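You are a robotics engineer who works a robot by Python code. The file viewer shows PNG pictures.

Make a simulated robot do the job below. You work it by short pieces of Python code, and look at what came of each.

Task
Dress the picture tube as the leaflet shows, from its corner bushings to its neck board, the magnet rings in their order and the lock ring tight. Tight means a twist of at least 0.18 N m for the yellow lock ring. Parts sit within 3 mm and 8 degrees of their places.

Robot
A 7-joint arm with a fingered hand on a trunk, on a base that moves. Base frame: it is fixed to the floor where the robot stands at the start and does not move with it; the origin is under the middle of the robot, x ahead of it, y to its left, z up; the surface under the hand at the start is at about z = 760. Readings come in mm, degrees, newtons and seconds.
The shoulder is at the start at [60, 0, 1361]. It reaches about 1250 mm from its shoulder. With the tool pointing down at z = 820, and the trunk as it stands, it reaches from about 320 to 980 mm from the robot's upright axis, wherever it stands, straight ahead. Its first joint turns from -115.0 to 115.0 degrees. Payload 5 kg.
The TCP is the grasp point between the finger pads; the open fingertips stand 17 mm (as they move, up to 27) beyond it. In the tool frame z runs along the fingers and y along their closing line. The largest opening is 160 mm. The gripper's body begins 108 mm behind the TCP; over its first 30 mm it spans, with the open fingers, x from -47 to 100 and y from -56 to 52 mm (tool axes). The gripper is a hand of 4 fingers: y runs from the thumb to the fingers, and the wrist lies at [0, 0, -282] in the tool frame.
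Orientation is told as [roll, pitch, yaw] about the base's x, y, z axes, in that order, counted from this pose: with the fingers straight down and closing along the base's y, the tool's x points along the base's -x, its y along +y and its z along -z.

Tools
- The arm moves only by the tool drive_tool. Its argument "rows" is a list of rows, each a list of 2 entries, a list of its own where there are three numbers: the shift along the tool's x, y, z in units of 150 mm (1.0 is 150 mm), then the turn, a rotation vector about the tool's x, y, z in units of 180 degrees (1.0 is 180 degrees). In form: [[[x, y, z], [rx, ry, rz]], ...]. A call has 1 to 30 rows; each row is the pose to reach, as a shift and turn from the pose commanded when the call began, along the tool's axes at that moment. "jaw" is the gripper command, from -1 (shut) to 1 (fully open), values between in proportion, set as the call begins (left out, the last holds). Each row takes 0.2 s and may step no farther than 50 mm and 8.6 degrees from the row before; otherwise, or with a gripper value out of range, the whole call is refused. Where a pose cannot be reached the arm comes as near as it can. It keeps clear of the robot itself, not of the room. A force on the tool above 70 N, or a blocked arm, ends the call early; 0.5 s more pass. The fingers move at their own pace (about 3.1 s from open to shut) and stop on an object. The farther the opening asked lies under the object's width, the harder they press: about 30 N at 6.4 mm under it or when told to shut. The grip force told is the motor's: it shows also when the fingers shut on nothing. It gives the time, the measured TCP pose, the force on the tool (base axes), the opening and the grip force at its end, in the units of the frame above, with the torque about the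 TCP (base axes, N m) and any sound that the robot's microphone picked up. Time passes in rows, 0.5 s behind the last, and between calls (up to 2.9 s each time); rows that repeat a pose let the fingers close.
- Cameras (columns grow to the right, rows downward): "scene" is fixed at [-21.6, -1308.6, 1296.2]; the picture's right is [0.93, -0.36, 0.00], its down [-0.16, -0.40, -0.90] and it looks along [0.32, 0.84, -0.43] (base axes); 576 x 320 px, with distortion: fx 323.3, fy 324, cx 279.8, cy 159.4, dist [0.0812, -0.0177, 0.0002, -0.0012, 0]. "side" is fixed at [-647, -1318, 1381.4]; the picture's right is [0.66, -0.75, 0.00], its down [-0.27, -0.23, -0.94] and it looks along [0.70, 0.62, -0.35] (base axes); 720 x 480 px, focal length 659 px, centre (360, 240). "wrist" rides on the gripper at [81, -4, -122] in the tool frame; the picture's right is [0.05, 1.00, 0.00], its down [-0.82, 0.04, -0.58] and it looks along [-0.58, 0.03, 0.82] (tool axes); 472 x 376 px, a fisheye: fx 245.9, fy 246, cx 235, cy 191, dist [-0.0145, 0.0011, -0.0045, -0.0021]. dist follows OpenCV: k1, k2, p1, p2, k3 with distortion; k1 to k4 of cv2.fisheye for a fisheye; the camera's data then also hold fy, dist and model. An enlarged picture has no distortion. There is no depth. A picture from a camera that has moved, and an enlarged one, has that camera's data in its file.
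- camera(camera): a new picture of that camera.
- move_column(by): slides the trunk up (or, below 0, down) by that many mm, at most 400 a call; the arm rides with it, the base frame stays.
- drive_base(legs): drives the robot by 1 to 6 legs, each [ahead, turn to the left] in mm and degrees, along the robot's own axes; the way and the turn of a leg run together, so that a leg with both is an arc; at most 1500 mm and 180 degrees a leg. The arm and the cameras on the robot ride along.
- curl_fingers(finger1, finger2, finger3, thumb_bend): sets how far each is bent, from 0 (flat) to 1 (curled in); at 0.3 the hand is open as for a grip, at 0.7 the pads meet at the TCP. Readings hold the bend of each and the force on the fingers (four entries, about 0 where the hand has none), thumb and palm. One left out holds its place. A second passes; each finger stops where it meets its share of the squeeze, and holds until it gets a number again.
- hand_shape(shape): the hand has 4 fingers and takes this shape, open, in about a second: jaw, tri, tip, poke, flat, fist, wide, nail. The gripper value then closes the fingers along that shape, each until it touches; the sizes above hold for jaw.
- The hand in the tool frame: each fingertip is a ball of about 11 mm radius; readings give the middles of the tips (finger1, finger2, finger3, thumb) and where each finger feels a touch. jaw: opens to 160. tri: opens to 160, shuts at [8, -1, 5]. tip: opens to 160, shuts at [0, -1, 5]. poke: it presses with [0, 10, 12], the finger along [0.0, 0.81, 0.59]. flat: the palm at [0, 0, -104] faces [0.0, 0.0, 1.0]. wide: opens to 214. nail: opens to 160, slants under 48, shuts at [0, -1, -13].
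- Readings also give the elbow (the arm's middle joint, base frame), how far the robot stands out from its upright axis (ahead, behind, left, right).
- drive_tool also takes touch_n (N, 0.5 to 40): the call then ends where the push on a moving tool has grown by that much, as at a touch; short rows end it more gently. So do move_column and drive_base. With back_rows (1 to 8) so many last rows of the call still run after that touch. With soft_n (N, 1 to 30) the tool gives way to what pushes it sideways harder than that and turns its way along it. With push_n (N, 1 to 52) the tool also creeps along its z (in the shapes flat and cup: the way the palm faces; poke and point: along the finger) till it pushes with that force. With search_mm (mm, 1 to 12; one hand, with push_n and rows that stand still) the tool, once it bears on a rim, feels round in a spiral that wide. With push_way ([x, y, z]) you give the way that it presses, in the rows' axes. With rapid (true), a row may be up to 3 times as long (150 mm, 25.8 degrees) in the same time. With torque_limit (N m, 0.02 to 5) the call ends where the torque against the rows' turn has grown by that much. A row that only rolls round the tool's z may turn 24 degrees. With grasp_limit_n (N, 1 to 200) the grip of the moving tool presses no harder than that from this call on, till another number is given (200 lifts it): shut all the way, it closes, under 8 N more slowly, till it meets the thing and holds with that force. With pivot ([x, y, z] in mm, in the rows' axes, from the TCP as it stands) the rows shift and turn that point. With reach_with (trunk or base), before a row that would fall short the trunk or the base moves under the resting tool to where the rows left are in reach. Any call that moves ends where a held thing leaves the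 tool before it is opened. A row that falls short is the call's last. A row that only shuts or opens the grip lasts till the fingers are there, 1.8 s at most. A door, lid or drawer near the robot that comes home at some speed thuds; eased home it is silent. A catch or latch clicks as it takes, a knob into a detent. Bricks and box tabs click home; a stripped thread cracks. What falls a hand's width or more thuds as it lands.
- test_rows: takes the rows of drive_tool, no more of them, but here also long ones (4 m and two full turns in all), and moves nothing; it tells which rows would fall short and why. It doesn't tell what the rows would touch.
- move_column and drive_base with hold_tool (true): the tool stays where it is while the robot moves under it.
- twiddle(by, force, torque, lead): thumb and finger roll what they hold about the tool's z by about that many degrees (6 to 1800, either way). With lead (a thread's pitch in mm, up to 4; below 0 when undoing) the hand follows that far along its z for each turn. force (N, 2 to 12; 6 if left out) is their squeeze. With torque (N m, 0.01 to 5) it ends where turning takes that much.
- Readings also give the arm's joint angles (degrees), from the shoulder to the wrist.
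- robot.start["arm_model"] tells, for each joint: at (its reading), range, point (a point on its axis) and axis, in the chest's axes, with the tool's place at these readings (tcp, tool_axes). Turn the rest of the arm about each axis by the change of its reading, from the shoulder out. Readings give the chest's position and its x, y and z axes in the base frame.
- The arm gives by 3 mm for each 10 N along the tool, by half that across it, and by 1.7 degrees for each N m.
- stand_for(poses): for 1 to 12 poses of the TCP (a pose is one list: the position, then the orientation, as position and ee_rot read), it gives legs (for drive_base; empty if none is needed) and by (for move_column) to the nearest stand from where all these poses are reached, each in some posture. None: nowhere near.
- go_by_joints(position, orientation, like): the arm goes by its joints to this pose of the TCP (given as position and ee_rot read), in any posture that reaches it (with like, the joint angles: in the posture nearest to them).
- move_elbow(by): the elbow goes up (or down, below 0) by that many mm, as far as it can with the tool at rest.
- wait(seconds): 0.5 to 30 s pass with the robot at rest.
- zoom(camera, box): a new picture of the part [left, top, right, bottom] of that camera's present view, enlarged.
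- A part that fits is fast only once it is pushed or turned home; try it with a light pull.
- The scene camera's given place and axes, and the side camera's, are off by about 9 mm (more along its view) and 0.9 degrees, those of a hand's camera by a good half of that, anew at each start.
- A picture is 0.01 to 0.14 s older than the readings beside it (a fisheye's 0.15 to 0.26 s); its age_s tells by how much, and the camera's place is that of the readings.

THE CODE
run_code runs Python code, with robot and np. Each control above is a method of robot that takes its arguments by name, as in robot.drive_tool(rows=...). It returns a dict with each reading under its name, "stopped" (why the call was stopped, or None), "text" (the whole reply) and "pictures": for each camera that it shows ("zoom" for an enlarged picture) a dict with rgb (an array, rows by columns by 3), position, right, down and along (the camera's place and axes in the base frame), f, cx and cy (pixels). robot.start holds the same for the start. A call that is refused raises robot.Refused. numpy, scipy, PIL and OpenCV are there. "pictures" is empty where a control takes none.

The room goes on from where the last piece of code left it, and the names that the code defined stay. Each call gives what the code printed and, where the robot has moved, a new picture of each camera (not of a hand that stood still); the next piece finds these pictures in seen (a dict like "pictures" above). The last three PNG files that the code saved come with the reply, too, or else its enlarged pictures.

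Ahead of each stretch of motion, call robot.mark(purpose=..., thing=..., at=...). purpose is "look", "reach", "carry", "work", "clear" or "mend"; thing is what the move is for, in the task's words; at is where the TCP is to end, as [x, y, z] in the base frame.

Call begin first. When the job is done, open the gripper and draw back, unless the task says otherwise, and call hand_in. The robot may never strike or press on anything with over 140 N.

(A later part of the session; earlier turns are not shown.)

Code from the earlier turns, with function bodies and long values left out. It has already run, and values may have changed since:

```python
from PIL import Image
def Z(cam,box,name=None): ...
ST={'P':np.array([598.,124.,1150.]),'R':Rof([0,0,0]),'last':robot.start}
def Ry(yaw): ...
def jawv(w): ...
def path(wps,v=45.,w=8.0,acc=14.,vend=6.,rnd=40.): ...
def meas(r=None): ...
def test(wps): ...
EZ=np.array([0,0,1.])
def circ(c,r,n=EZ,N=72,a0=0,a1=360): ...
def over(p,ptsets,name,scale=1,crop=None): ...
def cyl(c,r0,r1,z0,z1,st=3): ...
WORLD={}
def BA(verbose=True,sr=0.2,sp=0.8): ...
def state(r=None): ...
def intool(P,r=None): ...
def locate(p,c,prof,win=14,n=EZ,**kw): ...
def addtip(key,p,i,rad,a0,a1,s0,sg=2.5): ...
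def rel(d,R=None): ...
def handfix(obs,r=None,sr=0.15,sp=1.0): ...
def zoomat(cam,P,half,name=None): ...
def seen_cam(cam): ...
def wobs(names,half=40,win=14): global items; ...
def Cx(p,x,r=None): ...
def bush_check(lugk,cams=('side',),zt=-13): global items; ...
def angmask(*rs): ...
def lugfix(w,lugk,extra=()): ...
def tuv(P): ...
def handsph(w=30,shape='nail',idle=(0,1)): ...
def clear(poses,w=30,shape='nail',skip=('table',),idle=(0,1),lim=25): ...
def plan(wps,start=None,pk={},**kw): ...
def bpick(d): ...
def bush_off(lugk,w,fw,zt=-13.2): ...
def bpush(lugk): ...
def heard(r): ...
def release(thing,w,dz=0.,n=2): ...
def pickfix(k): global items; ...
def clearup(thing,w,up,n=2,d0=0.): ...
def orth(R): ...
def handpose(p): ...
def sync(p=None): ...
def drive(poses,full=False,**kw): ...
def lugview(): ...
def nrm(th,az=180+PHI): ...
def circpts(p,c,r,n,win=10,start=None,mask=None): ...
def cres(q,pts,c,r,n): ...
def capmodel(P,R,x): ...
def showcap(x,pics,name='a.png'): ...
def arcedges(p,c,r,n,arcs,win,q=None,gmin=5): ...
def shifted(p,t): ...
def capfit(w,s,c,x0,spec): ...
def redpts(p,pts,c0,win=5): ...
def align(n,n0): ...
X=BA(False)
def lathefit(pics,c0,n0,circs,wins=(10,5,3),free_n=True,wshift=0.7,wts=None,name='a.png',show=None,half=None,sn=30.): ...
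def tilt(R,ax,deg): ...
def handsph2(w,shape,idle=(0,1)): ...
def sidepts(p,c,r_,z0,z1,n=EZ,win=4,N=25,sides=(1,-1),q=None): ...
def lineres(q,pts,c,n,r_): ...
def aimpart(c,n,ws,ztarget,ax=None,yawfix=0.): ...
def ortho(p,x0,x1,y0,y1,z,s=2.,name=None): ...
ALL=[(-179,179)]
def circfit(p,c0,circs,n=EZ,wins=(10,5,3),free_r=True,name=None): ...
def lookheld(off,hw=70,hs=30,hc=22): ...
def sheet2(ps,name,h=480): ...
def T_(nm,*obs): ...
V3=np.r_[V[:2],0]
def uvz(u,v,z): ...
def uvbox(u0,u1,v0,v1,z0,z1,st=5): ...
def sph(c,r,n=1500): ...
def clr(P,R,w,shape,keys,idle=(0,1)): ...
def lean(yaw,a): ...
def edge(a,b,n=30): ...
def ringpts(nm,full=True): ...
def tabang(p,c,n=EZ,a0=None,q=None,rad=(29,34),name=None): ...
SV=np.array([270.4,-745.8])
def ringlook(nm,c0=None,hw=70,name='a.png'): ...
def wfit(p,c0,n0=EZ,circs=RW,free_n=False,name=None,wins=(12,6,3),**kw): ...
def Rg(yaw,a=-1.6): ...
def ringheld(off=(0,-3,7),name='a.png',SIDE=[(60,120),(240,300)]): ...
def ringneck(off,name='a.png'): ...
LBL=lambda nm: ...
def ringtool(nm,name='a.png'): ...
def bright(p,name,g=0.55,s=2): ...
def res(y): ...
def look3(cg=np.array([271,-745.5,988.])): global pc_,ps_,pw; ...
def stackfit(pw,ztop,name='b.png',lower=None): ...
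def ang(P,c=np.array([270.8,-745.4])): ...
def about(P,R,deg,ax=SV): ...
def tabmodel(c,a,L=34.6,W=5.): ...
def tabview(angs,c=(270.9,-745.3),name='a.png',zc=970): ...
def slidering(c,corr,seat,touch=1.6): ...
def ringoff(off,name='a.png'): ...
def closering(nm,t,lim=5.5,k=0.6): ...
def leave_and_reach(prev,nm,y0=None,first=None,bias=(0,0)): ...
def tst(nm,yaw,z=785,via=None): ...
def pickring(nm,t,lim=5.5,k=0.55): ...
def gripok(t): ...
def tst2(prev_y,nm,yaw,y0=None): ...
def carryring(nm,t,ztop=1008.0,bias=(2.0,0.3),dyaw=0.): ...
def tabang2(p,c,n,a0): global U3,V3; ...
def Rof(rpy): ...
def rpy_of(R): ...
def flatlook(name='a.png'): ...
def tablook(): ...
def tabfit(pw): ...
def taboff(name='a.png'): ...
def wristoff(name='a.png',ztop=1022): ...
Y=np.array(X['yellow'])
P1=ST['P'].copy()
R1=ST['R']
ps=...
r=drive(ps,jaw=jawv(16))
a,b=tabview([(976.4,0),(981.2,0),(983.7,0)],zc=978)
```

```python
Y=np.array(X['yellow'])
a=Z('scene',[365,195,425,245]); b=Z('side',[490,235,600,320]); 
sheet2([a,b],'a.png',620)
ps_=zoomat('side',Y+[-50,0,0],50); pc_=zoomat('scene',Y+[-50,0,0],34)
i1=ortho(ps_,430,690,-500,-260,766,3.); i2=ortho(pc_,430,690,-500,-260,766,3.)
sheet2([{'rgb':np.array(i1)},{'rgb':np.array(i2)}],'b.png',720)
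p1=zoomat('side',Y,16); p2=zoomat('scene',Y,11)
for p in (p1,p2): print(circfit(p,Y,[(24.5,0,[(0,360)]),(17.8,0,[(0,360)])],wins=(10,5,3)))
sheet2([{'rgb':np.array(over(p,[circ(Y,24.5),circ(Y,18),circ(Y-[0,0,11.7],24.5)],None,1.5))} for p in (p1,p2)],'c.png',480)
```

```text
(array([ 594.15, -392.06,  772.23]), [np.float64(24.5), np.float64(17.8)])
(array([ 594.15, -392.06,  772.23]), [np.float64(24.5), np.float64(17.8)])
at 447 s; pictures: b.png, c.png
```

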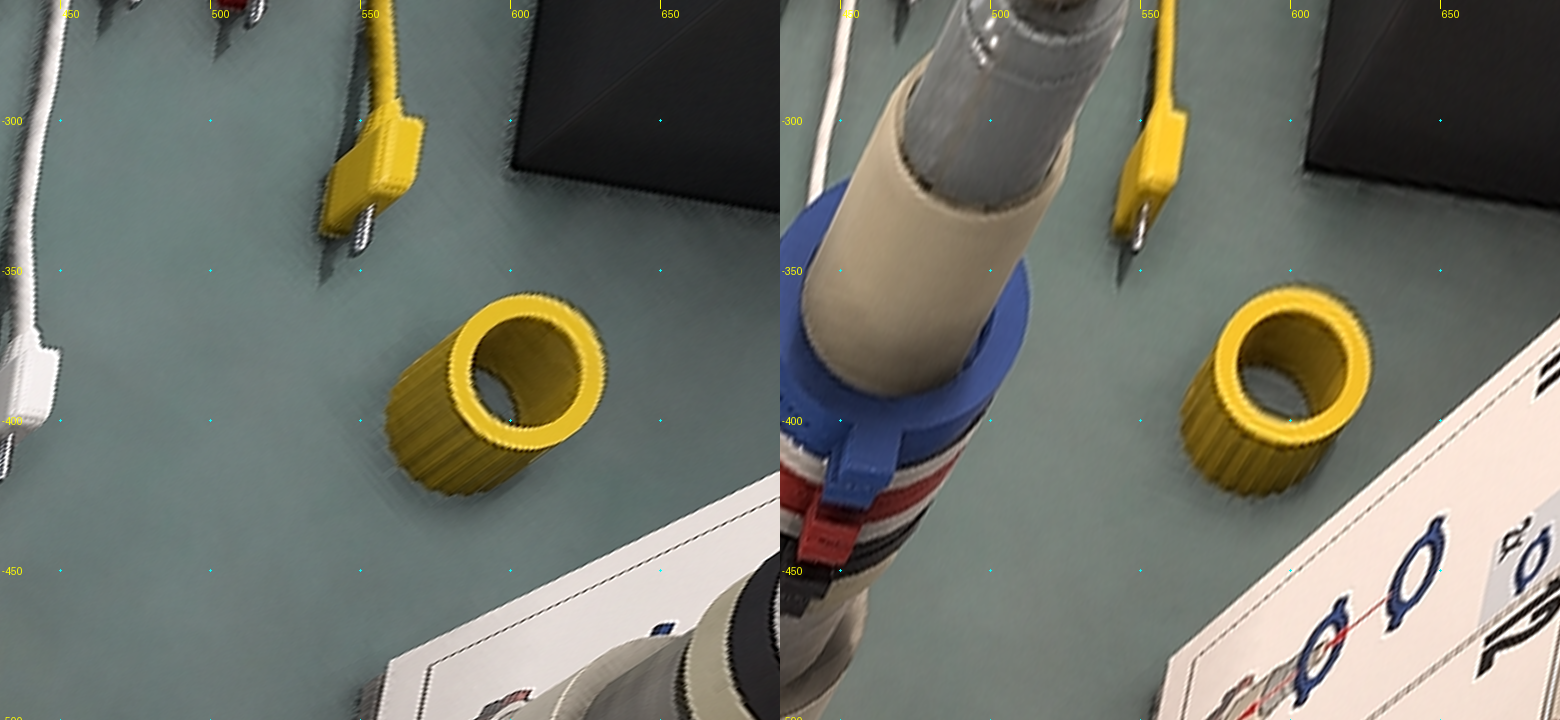

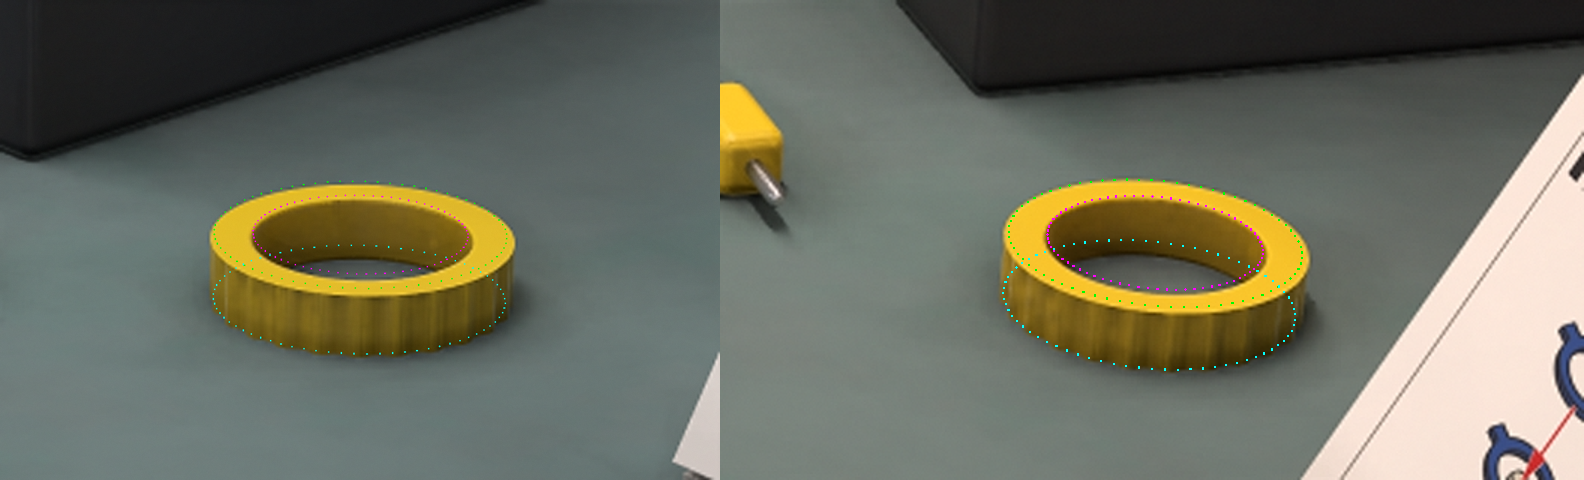

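```python
sheet2([a,b],'a.png',500)
print(ALL)
c,n,ws=lathefit([p1,p2],Y,EZ,[(0,25,0,ALL),(1,25,0,ALL),(0,18.3,0,ALL),(1,18.3,0,ALL)],free_n=False,wins=(8,5,3),name=None); print(c)
for p in (p1,p2): print(circfit(p,c,[(25,0,ALL),(18.3,0,ALL)],wins=(6,4,2)))
sheet2([{'rgb':np.array(over(p,[circ(c,25),circ(c,18.3),circ(c-[0,0,10],25),circ(c-[0,0,11],25),circ(c-[0,0,10],18.3)],None,1.9))} for p in (p1,p2)],'c.png',560)
```

```text
[(-179, 179)]
[ 594.84 -391.53  771.05]
(array([ 594.79, -391.93,  771.05]), [np.float64(25.51), np.float64(18.52)])
(array([ 594.87, -391.17,  771.05]), [np.float64(25.53), np.float64(18.54)])
at 447 s; pictures: a.png, c.png
```

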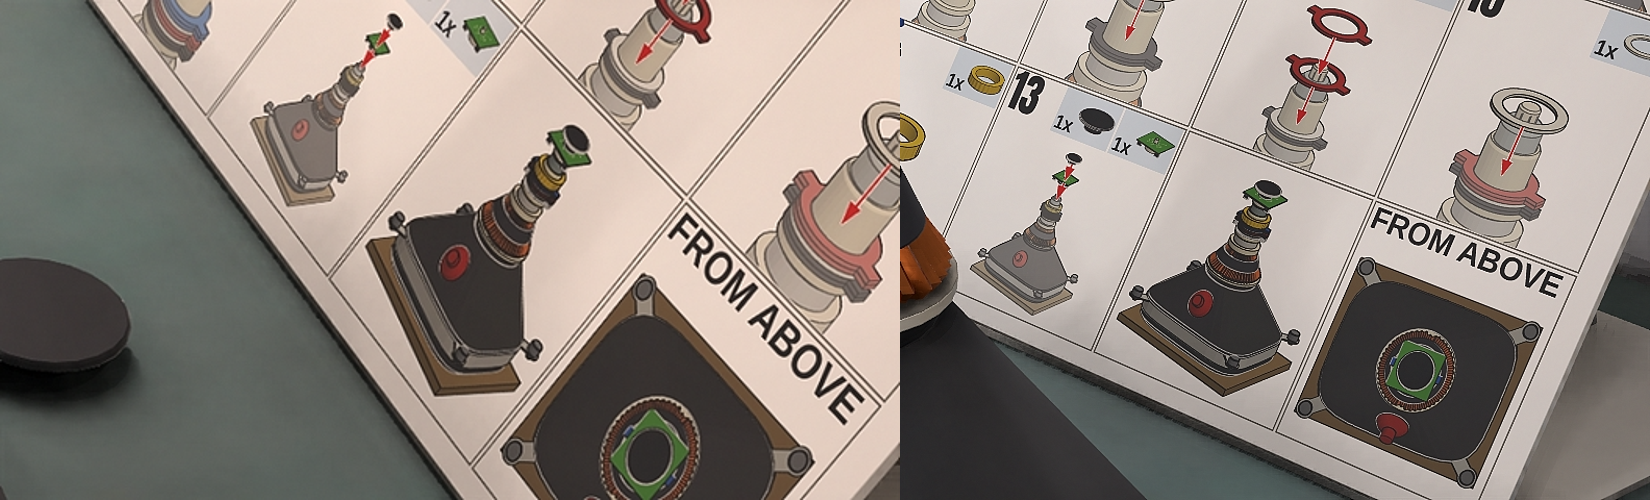

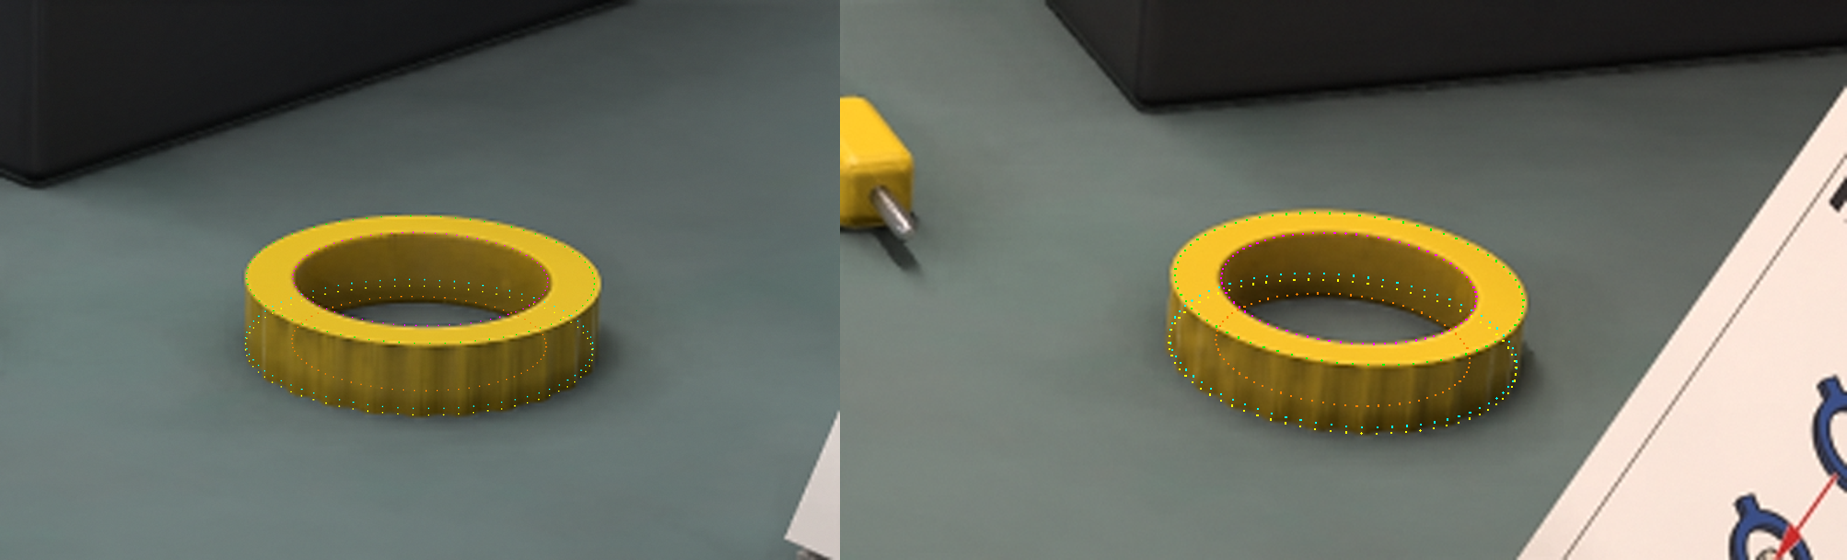

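```python
Y=np.array([594.84,-391.53,771.05]); X['yellow']=Y.copy()
WORLD['yellow']=cyl(Y,25.5,25.5,760.5,771)
WORLD['yplug']=np.array([[x,y,z] for x in np.arange(541,560,3.) for y in np.arange(-345,-295,3.) for z in (762,767,772)]+[[556,y,765] for y in np.arange(-295,-200,3.)])
for k in [k for k in WORLD if k.startswith('r_')]: WORLD.pop(k)
yw=-282; Rgr=Rg(yw,-0.6); Pg=np.r_[Y[:2],0]-Rgr@np.array([0,-1.5,0]); Pg[2]=800
wps=[(uvz(60,90,1065),Ry(-150)),(uvz(130,270,1000),Ry(-225)),(uvz(215,385,875),Ry(-278)),(Pg+[0,0,20],Rgr),(Pg,Rgr)]
ps=plan(wps,pk=dict(v=48,w=8.4),w=55,skip=('table','yellow'),lim=40)
print(test(ps))
print(clr(np.r_[Pg[:2],760],Rgr,55,'nail',['leaflet','box','plug','yplug']))
```

```text
26 rows {'neck': (24.0, 5, [0.0, -40.0, -14.0]), 'box': (15.9, 91, [-50.0, 0.0, -150.0]), 'plug': (38.6, 92, [30.0, 124.0, -15.0]), 'yplug': (31.2, 92, [-30.0, 95.0, 4.0])}
every row is in reach
fingertips at the last pose, as now bent (base frame): [[466.0, -392.0, 816.0], [575.0, -385.0, 813.0], [477.0, -334.0, 818.0], [613.0, -393.0, 815.0]]
{'leaflet': 23.3, 'box': 15.9, 'plug': 11.8, 'yplug': 14.9}
at 447 s; pictures: scene, wrist, side
```

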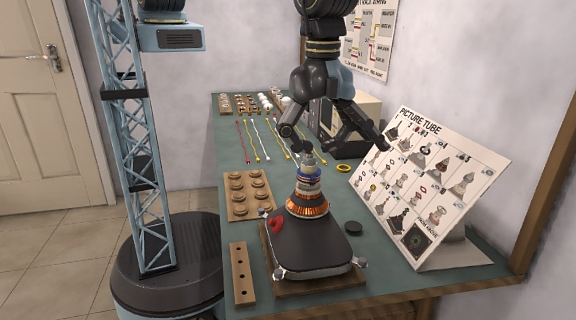

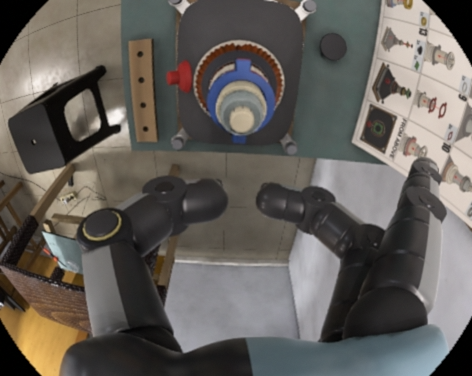

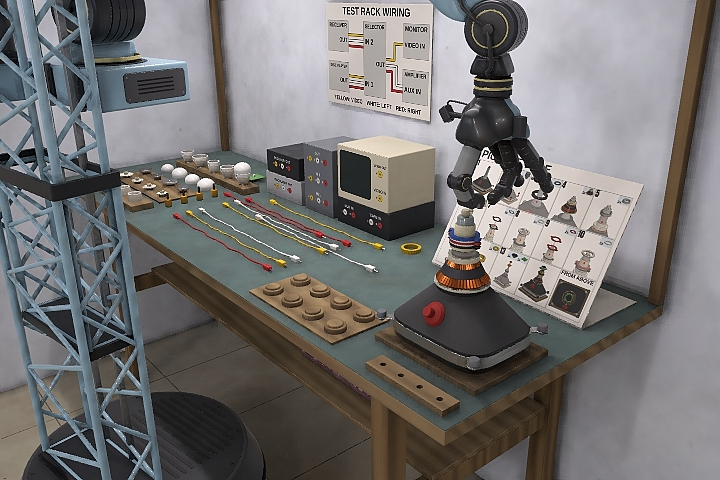

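```python
wps=[(uvz(45,50,1085),Ry(-135)),(uvz(130,265,1005),Ry(-225)),(uvz(212,385,875),Ry(-278)),(Pg+[0,0,20],Rgr),(Pg,Rgr)]
ps=plan(wps,pk=dict(v=48,w=8.4),w=55,skip=('table','yellow'),lim=40)
t=test(ps); print(t)
if t.startswith('every'):
    robot.mark(purpose='reach',thing='yellow lock ring',at=[Pg[0],Pg[1],761])
    r=drive(ps,jaw=jawv(55),grasp_limit_n=7); state(); print(r['joint angles'])
    sync(); pw=zoomat('wrist',Y,70); p1=zoomat('side',Y+[0,0,18],30); p2=zoomat('scene',Y+[0,0,18],20)
    sheet2([pw,p1,p2],'a.png',440)
```

```text
26 rows {'neck': (31.7, 4, [0.0, -40.0, -14.0]), 'box': (15.9, 91, [-50.0, 0.0, -150.0]), 'plug': (38.6, 92, [30.0, 124.0, -15.0]), 'yplug': (31.2, 92, [-30.0, 95.0, 4.0])}
every row is in reach
fingertips at the last pose, as now bent (base frame): [[466.0, -392.0, 816.0], [575.0, -385.0, 813.0], [477.0, -334.0, 818.0], [613.0, -393.0, 815.0]]
t 452.2 pos [591.7, -387.0, 801.6] rot [0.8, -0.3, 78.1] F [0.0, -0.4, 0.4] T [0.0, -0.01, -0.01] w 53.8 g 0.1 | stopped: None
   meas-cmd [-1.67  4.22  1.6 ]
bend [0.02, 0.59, 0.02, 0.45] ff [0.0, 0.0, 0.1, 0.0, 0.1, 0.0] tips [[30.5, 123.7, -12.9], [0.5, 38.3, -5.9], [-30.3, 124.3, -15.8], [0.0, -40.2, -7.9]] cmd [ 593.37 -391.22  800.  ] [ 0.6  0.  78. ]
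[15.3, 71.2, -27.4, 95.1, 59.2, 30.5, 111.5]
at 452 s; pictures: scene, wrist, side, a.png
```

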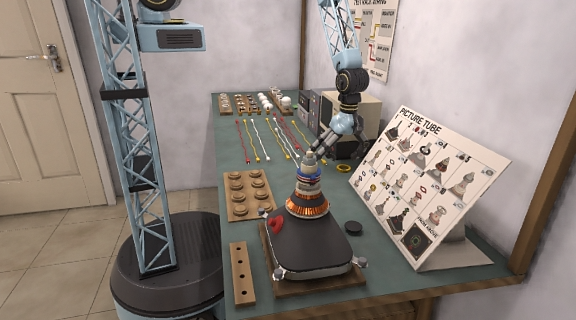

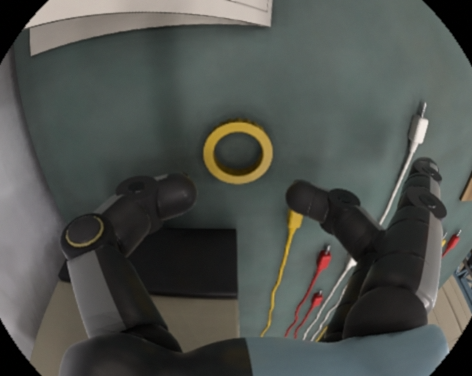

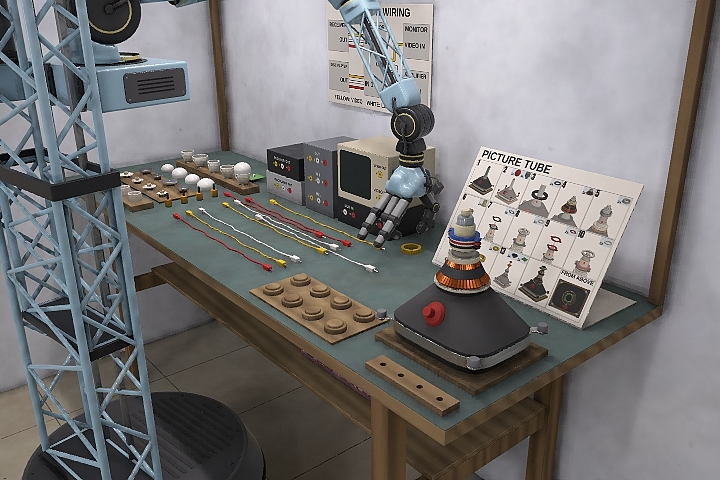

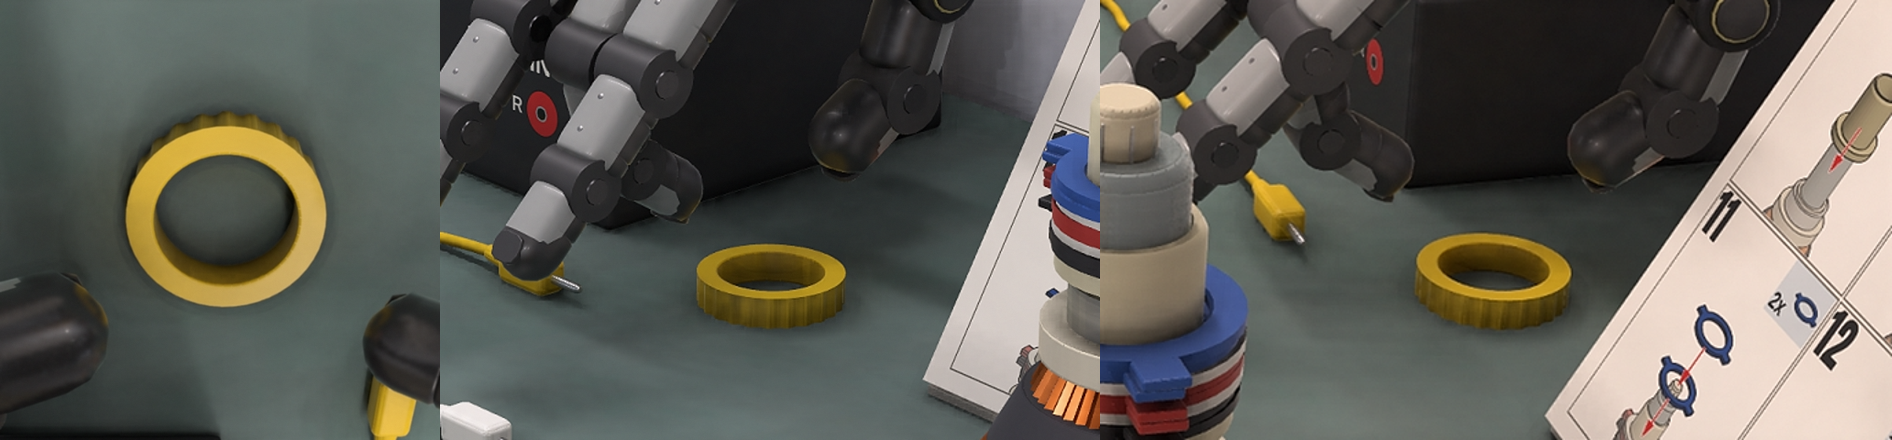

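```python
cw,rr=circfit(pw,Y,[(25.5,0,ALL),(18.5,0,ALL)],wins=(14,8,4,2),name='a.png'); print(cw,rr,intool(cw))
Pm,Rm=meas(); print(Pm,rpy_of(Rm), 'fixed est in tool',intool(Y))
```

```text
[ 593.04 -393.99  771.05] [np.float64(25.25), np.float64(18.36)] [ 7.83 -2.73 31.55]
[ 592.35 -385.96  802.66] [ 0.72 -0.21 78.06] fixed est in tool [ 5.05 -3.99 31.54]
at 452 s; pictures: a.png
```

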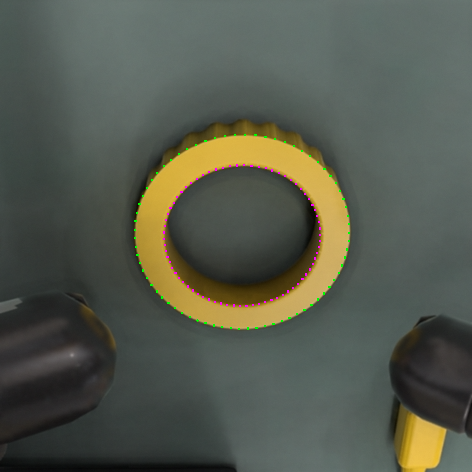

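```python
d=Rm@np.array([7.2,-2.8,32.5])-Rm@np.array([0.2,-0.6,0]); print(d)
P1=ST['P']+np.r_[d[:2]*0.72,0]; R1=Rg(-282,-0.2)
P1[2]=778
ps=[(ST['P']+(P1-ST['P'])*np.array([a,a,b]),R1) for a,b in((0.45,0.3),(0.85,0.68),(1,0.93),(1,1))]
r=drive(ps); state()
sync(); pw=zoomat('wrist',Y,80); cw,rr=circfit(pw,Y,[(25.4,0,[(-75,55),(105,235)]),(18.45,0,ALL)],wins=(14,8,4,2),name='b.png'); print(cw,rr,intool(cw),meas()[0])
p1=zoomat('side',Y+[0,0,5],22); p2=zoomat('scene',Y+[0,0,5],15)
sheet2([{'rgb':np.array(Image.open('b.png'))},p1,p2],'a.png',440)
```

```text
[  0.33  -7.1  -32.55]
t 453.2 pos [592.8, -392.4, 780.6] rot [0.3, -0.1, 78.0] F [-0.7, 0.4, 0.5] T [0.03, -0.03, -0.01] w 53.8 g 0.1 | stopped: None
   meas-cmd [-0.81  3.93  2.6 ]
bend [0.02, 0.59, 0.02, 0.45] ff [0.0, 0.1, 0.0, 0.0, 0.0, 0.0] tips [[30.5, 123.7, -12.9], [0.5, 38.3, -5.9], [-30.3, 124.3, -15.8], [0.0, -40.2, -7.9]] cmd [ 593.61 -396.33  778.  ] [ 0.2  0.  78. ]
[ 592.59 -394.23  771.05] [np.float64(25.16), np.float64(18.32)] [ 1.61 -1.14  9.78] [ 591.87 -392.46  780.84]
at 453 s; pictures: scene, wrist, side, b.png, a.png
```

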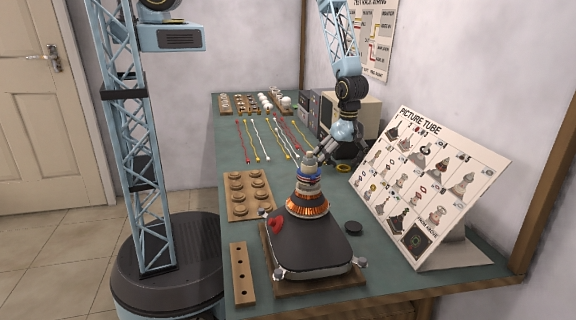

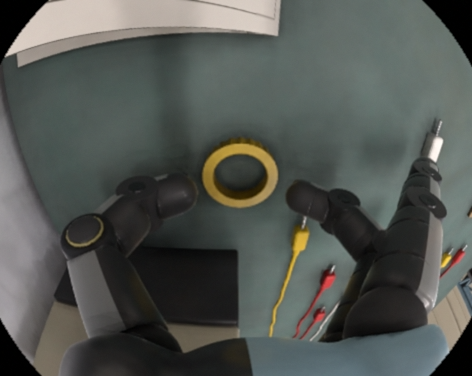

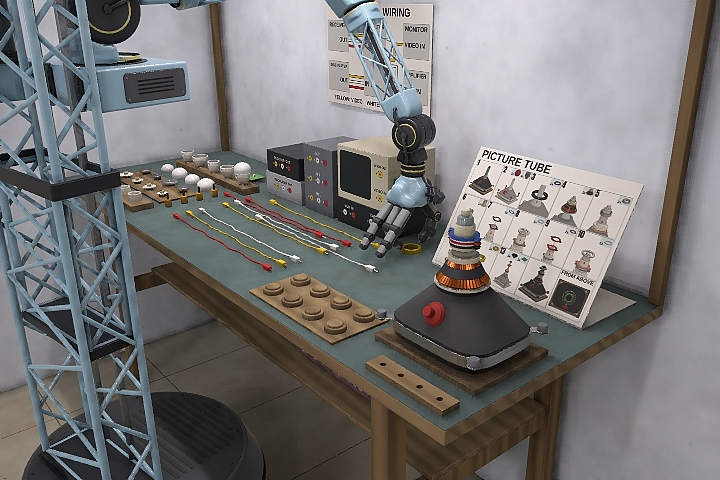

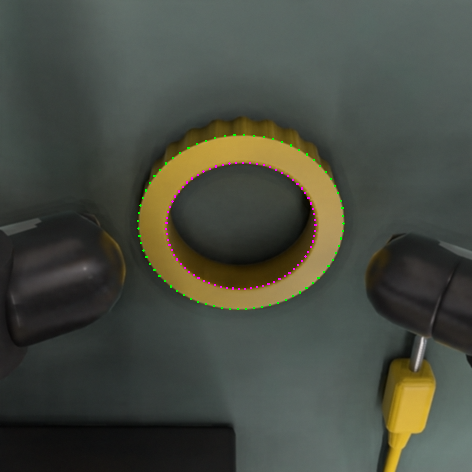

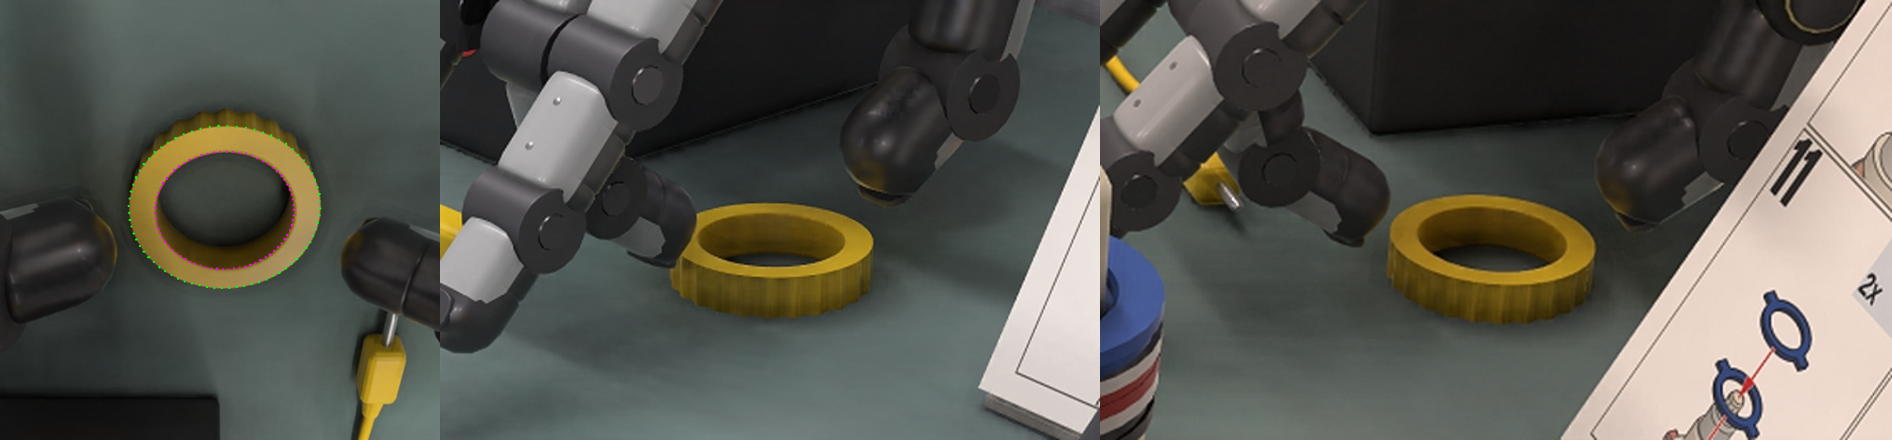

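```python
P0_=ST['P'].copy(); R1=ST['R']; sh=R1@np.array([0.3,-0.3,0])
r=drive([(P0_+sh+[0,0,-d_],R1) for d_ in (5,10,13,15,16.5,18,19.5)],touch_n=3); state(); print(r.get('touch'))
sync(); pw=zoomat('wrist',Y,80); cw,rr=circfit(pw,Y,[(25.4,0,[(-75+78,55+78),(105+78,235+78)]),(18.45,0,ALL)],wins=(14,8,4,2),name='b.png'); print(cw,rr,intool(cw),meas()[0])
p1=zoomat('side',Y+[0,0,0],22); p2=zoomat('scene',Y+[0,0,0],15)
sheet2([{'rgb':np.array(Image.open('b.png'))},p1,p2],'a.png',440)
```

```text
t 454.9 pos [592.3, -393.1, 765.7] rot [0.2, -0.1, 78.0] F [-0.4, 0.1, 1.4] T [0.0, -0.06, 0.01] w 55.0 g 0.1 | stopped: stopped in row 6: the force on the tool changed by as much as was asked; the commanded pose now lies on the row's line, as far along as the tool got
   meas-cmd [-1.54  3.59  0.  ]
bend [0.02, 0.59, 0.02, 0.42] ff [0.1, 0.1, 0.0, 0.0, 1.8, 0.0] tips [[30.5, 123.7, -12.9], [0.5, 38.3, -5.9], [-30.3, 124.3, -15.8], [-1.1, -39.6, -8.6]] cmd [ 593.84 -396.69  765.7 ] [ 0.2  0.  78. ]
[None, None, None, [0.7, -35.3, 6.2]]
[ 592.78 -392.72  771.05] [np.float64(25.64), np.float64(18.68)] [-1.57 -0.7  -5.45] [ 591.75 -394.1   765.6 ]
at 455 s; pictures: scene, wrist, side, b.png, a.png
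```

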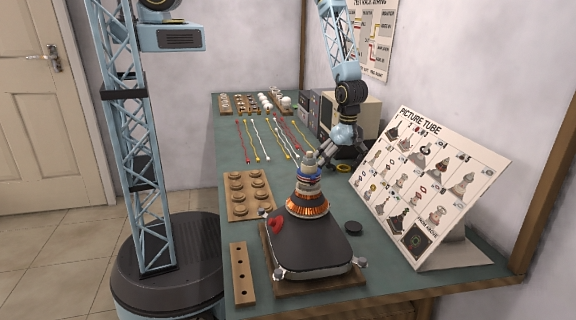

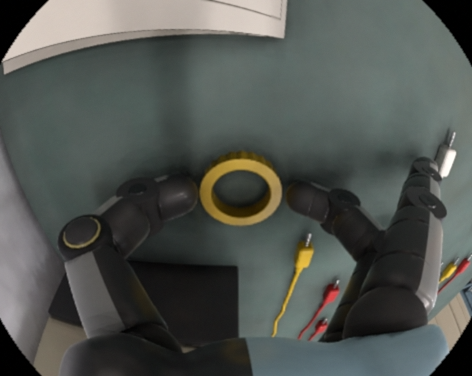

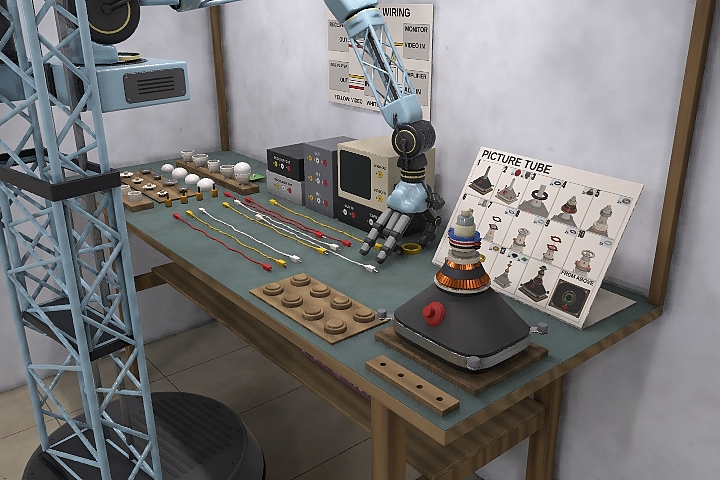

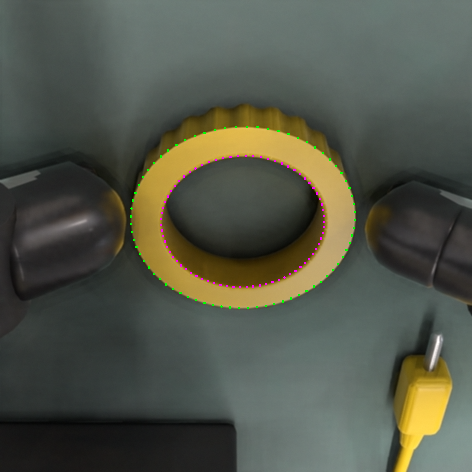

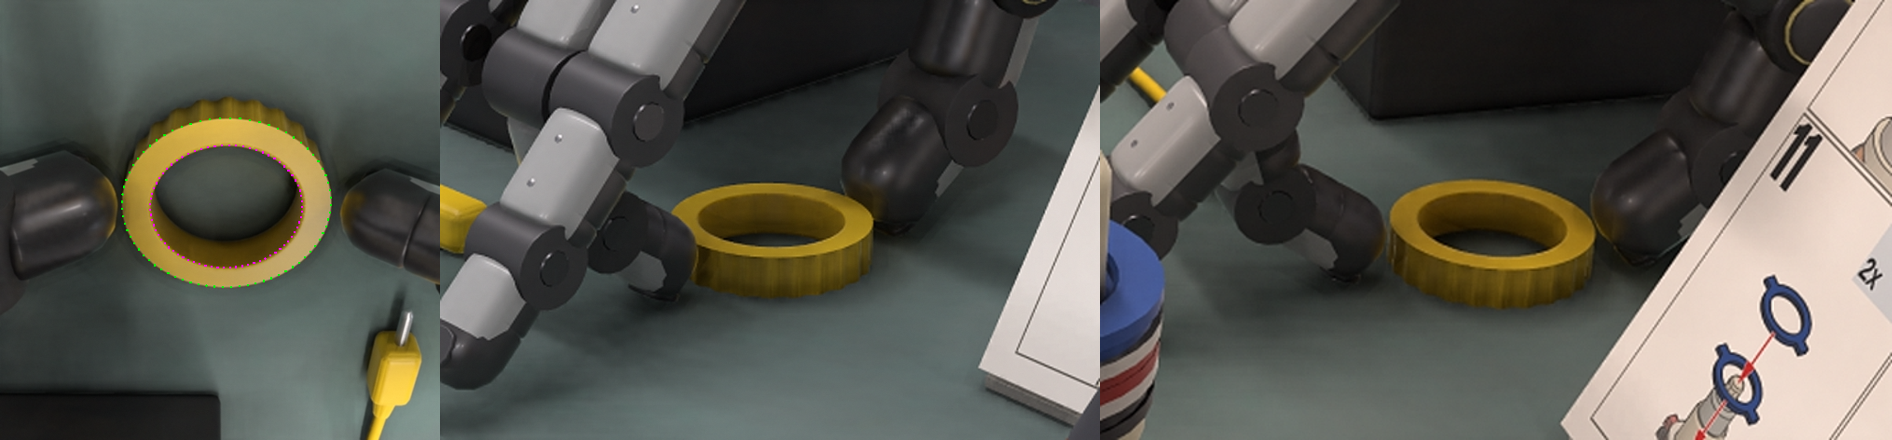

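```python
P0_=ST['P'].copy(); R1=ST['R']; sh=R1@np.array([-0.4,0,0])
r=drive([(P0_+sh+[0,0,-d_],R1) for d_ in (2.5,5,6.8,7.8,7.8)],jaw=-1,grasp_limit_n=8); state(); print(r.get('touch'))
def ylook(c0,name='a.png'):
    global pw,p1,p2
    sync(); pw=zoomat('wrist',c0,80); p1=zoomat('side',c0-[0,0,3],22); p2=zoomat('scene',c0-[0,0,3],15)
    Pm,Rm=meas(); ax=np.degrees(np.arctan2(Rm[1,0],Rm[0,0]))
    arcs=[(ax-60,ax+60),(ax+120,ax+240)]
    c,n=wfit(pw,c0,EZ,[(0,25.4,0,arcs),(0,18.5,0,ALL)],free_n=True,name=None)
    print('ring',c,n.round(3),'tool',intool(c),Rm.T@n)
    im=over(pw,[circ(c,25.4,n),circ(c,18.5,n),circ(c-n*11,25.4,n)],None)
    sheet2([{'rgb':np.array(im)},p1,p2],name,440); return c,n
c,n=ylook(Y)
```

```text
t 456.4 pos [589.9, -394.1, 760.8] rot [1.1, -0.2, 77.9] F [-3.7, 2.2, 7.0] T [0.15, 0.61, -0.11] w 45.3 g 8.1 | stopped: None
   meas-cmd [-4.02  2.2   2.9 ]
bend [0.11, 0.64, 0.12, 0.47] ff [3.2, 7.1, 2.8, 0.1, 7.0, 0.0] tips [[29.7, 112.4, -5.9], [0.3, 31.4, -10.6], [-30.2, 113.2, -6.2], [-0.1, -35.4, -13.2]] cmd [ 593.92 -396.3   757.9 ] [ 0.2  0.  78. ]
[[30.5, 113.0, 2.6], [0.7, 24.3, -10.3], [-30.0, 112.8, 3.4], [0.2, -25.0, -12.1]]
ring [ 590.34 -393.57  772.98] [ 0.06 -0.    1.  ] tool [ -0.66  -1.05 -11.75] [-0.01 -0.04 -1.  ]
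at 456 s; pictures: scene, wrist, side, a.png
```

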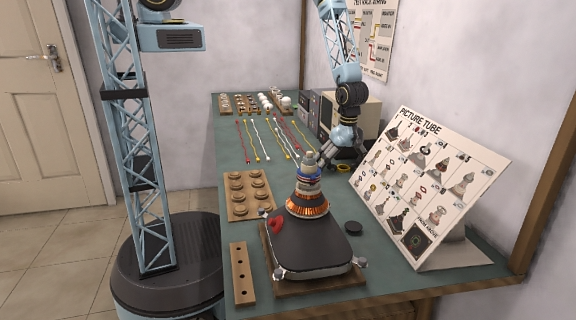

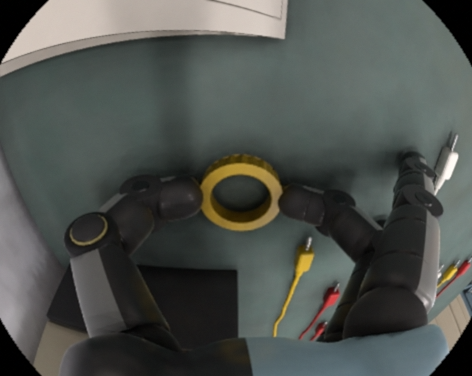

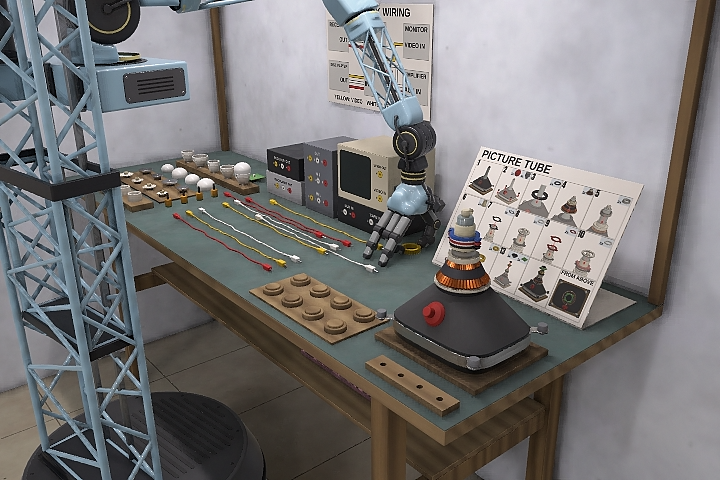

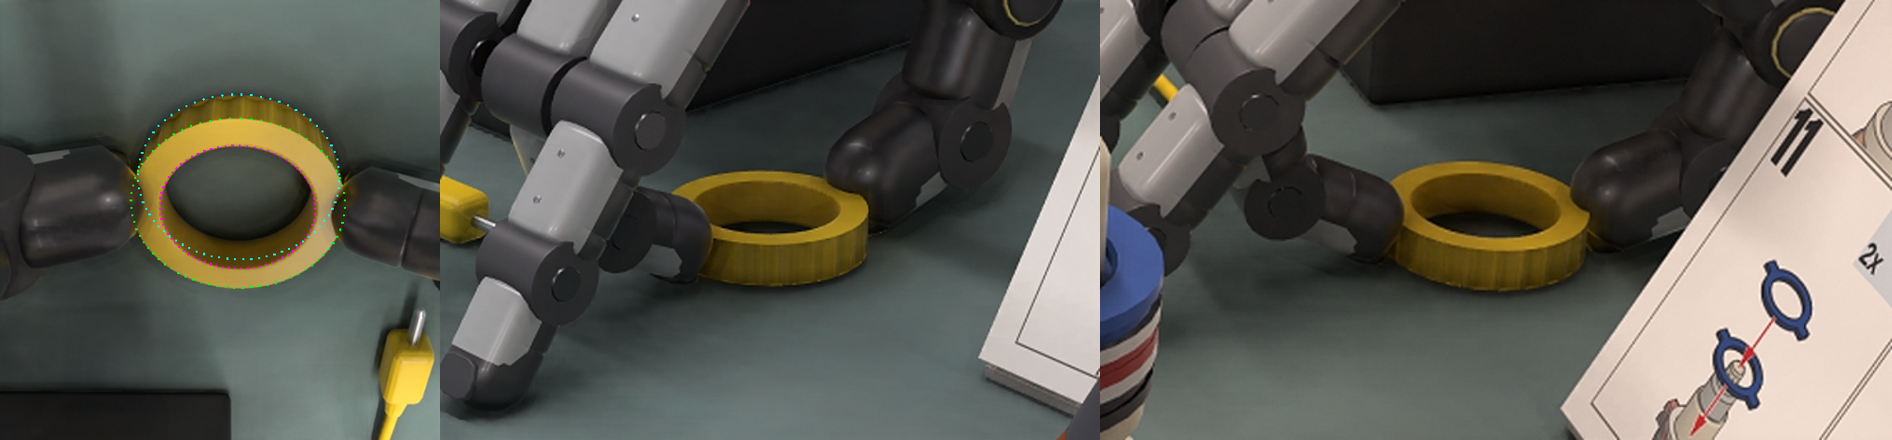

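```python
WORLD.pop('yellow',None)
off=np.array([-0.66,-1.05,-11.75])
yw=-122; Rn=Ry(yw); Pn=np.r_[SV+[1.0,-1.5],0]-Rn@off; Pn[2]=1024
P0_=ST['P'].copy(); R1=ST['R']
lift=[(P0_+[0,0,z],R1) for z in (6,16)]
sv=dict(ST); ST['P']=lift[-1][0]
wps=[(P0_+[0,0,50],R1),(uvz(205,375,890),Ry(-268)),(uvz(115,235,1020),Ry(-200)),(np.r_[Pn[:2]+[6,10],1068],Ry(-128)),(Pn+[0,0,14],Rn),(Pn,Rn)]
ps=lift+path(wps,v=48,w=8.4,acc=18,vend=5,rnd=30); dense=path(wps,v=12,w=2,rnd=30); ST.update(sv)
print(len(ps),clear(dense,w=45,skip=('table',),lim=40)); t=test(ps); print(t)
print([(p.round().tolist()) for p,_ in ps[-8:]])
```

```text
25 {'neck': (14.5, 85, [0.0, -36.0, -14.0]), 'leaflet': (34.4, 0, [86.0, -4.0, -127.0]), 'box': (20.8, 0, [-50.0, 0.0, -150.0]), 'plug': (26.5, 0, [30.0, 124.0, -15.0]), 'sleeve': (27.2, 85, [0.0, -36.0, -14.0]), 'yplug': (24.2, 0, [-30.0, 95.0, 4.0])}
every row is in reach
fingertips at the last pose, as now bent (base frame): [[383.0, -779.0, 1029.0], [298.0, -762.0, 1034.0], [351.0, -830.0, 1029.0], [241.0, -726.0, 1036.0]]
[[353.0, -632.0, 1043.0], [336.0, -656.0, 1049.0], [319.0, -680.0, 1054.0], [303.0, -703.0, 1060.0], [286.0, -727.0, 1065.0], [275.0, -743.0, 1051.0], [273.0, -747.0, 1029.0], [273.0, -747.0, 1024.0]]
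at 456 s; pictures: scene, wrist, side
```

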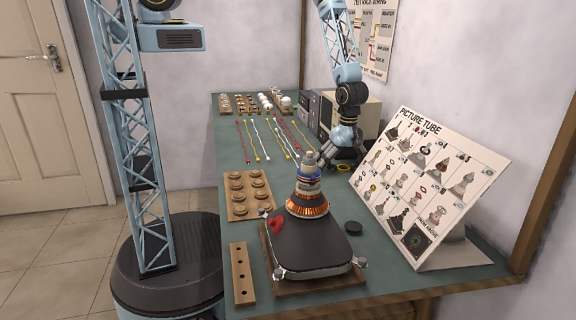

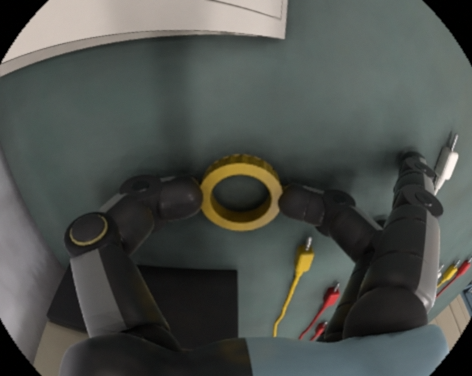

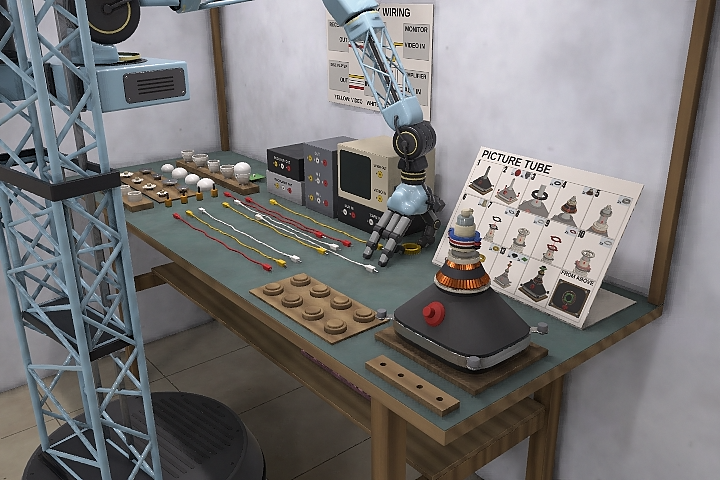

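```python
robot.mark(purpose='carry',thing='yellow lock ring',at=[271.5,-746,984])
r=drive([(P0_+[0,0,z],R1) for z in (6,17,30,38,40)]); state(); print(r.get('touch'))
Pm,Rm=meas(); c,n=ylook(Pm+Rm@off)
```

```text
t 457.8 pos [592.5, -393.6, 798.2] rot [0.3, -0.1, 78.1] F [-0.2, -0.6, -0.1] T [0.0, 0.01, -0.01] w 45.3 g 7.9 | stopped: None
   meas-cmd [-1.42  2.7   0.3 ]
bend [0.26, 0.64, 0.24, 0.47] ff [0.1, 7.2, 0.0, 0.1, 7.2, 0.1] tips [[29.4, 95.6, 4.7], [0.3, 31.4, -10.6], [-30.1, 96.8, 4.2], [0.6, -36.5, -14.3]] cmd [ 593.92 -396.3   797.9 ] [ 0.2  0.  78. ]
[None, [-0.2, 24.2, -11.0], None, [-0.4, -24.5, -11.6]]
ring [ 592.6  -393.96  813.39] [-0.01  0.01  1.  ] tool [ -0.46  -0.8  -13.33] [-0.01  0.01 -1.  ]
at 458 s; pictures: scene, wrist, side, a.png
```

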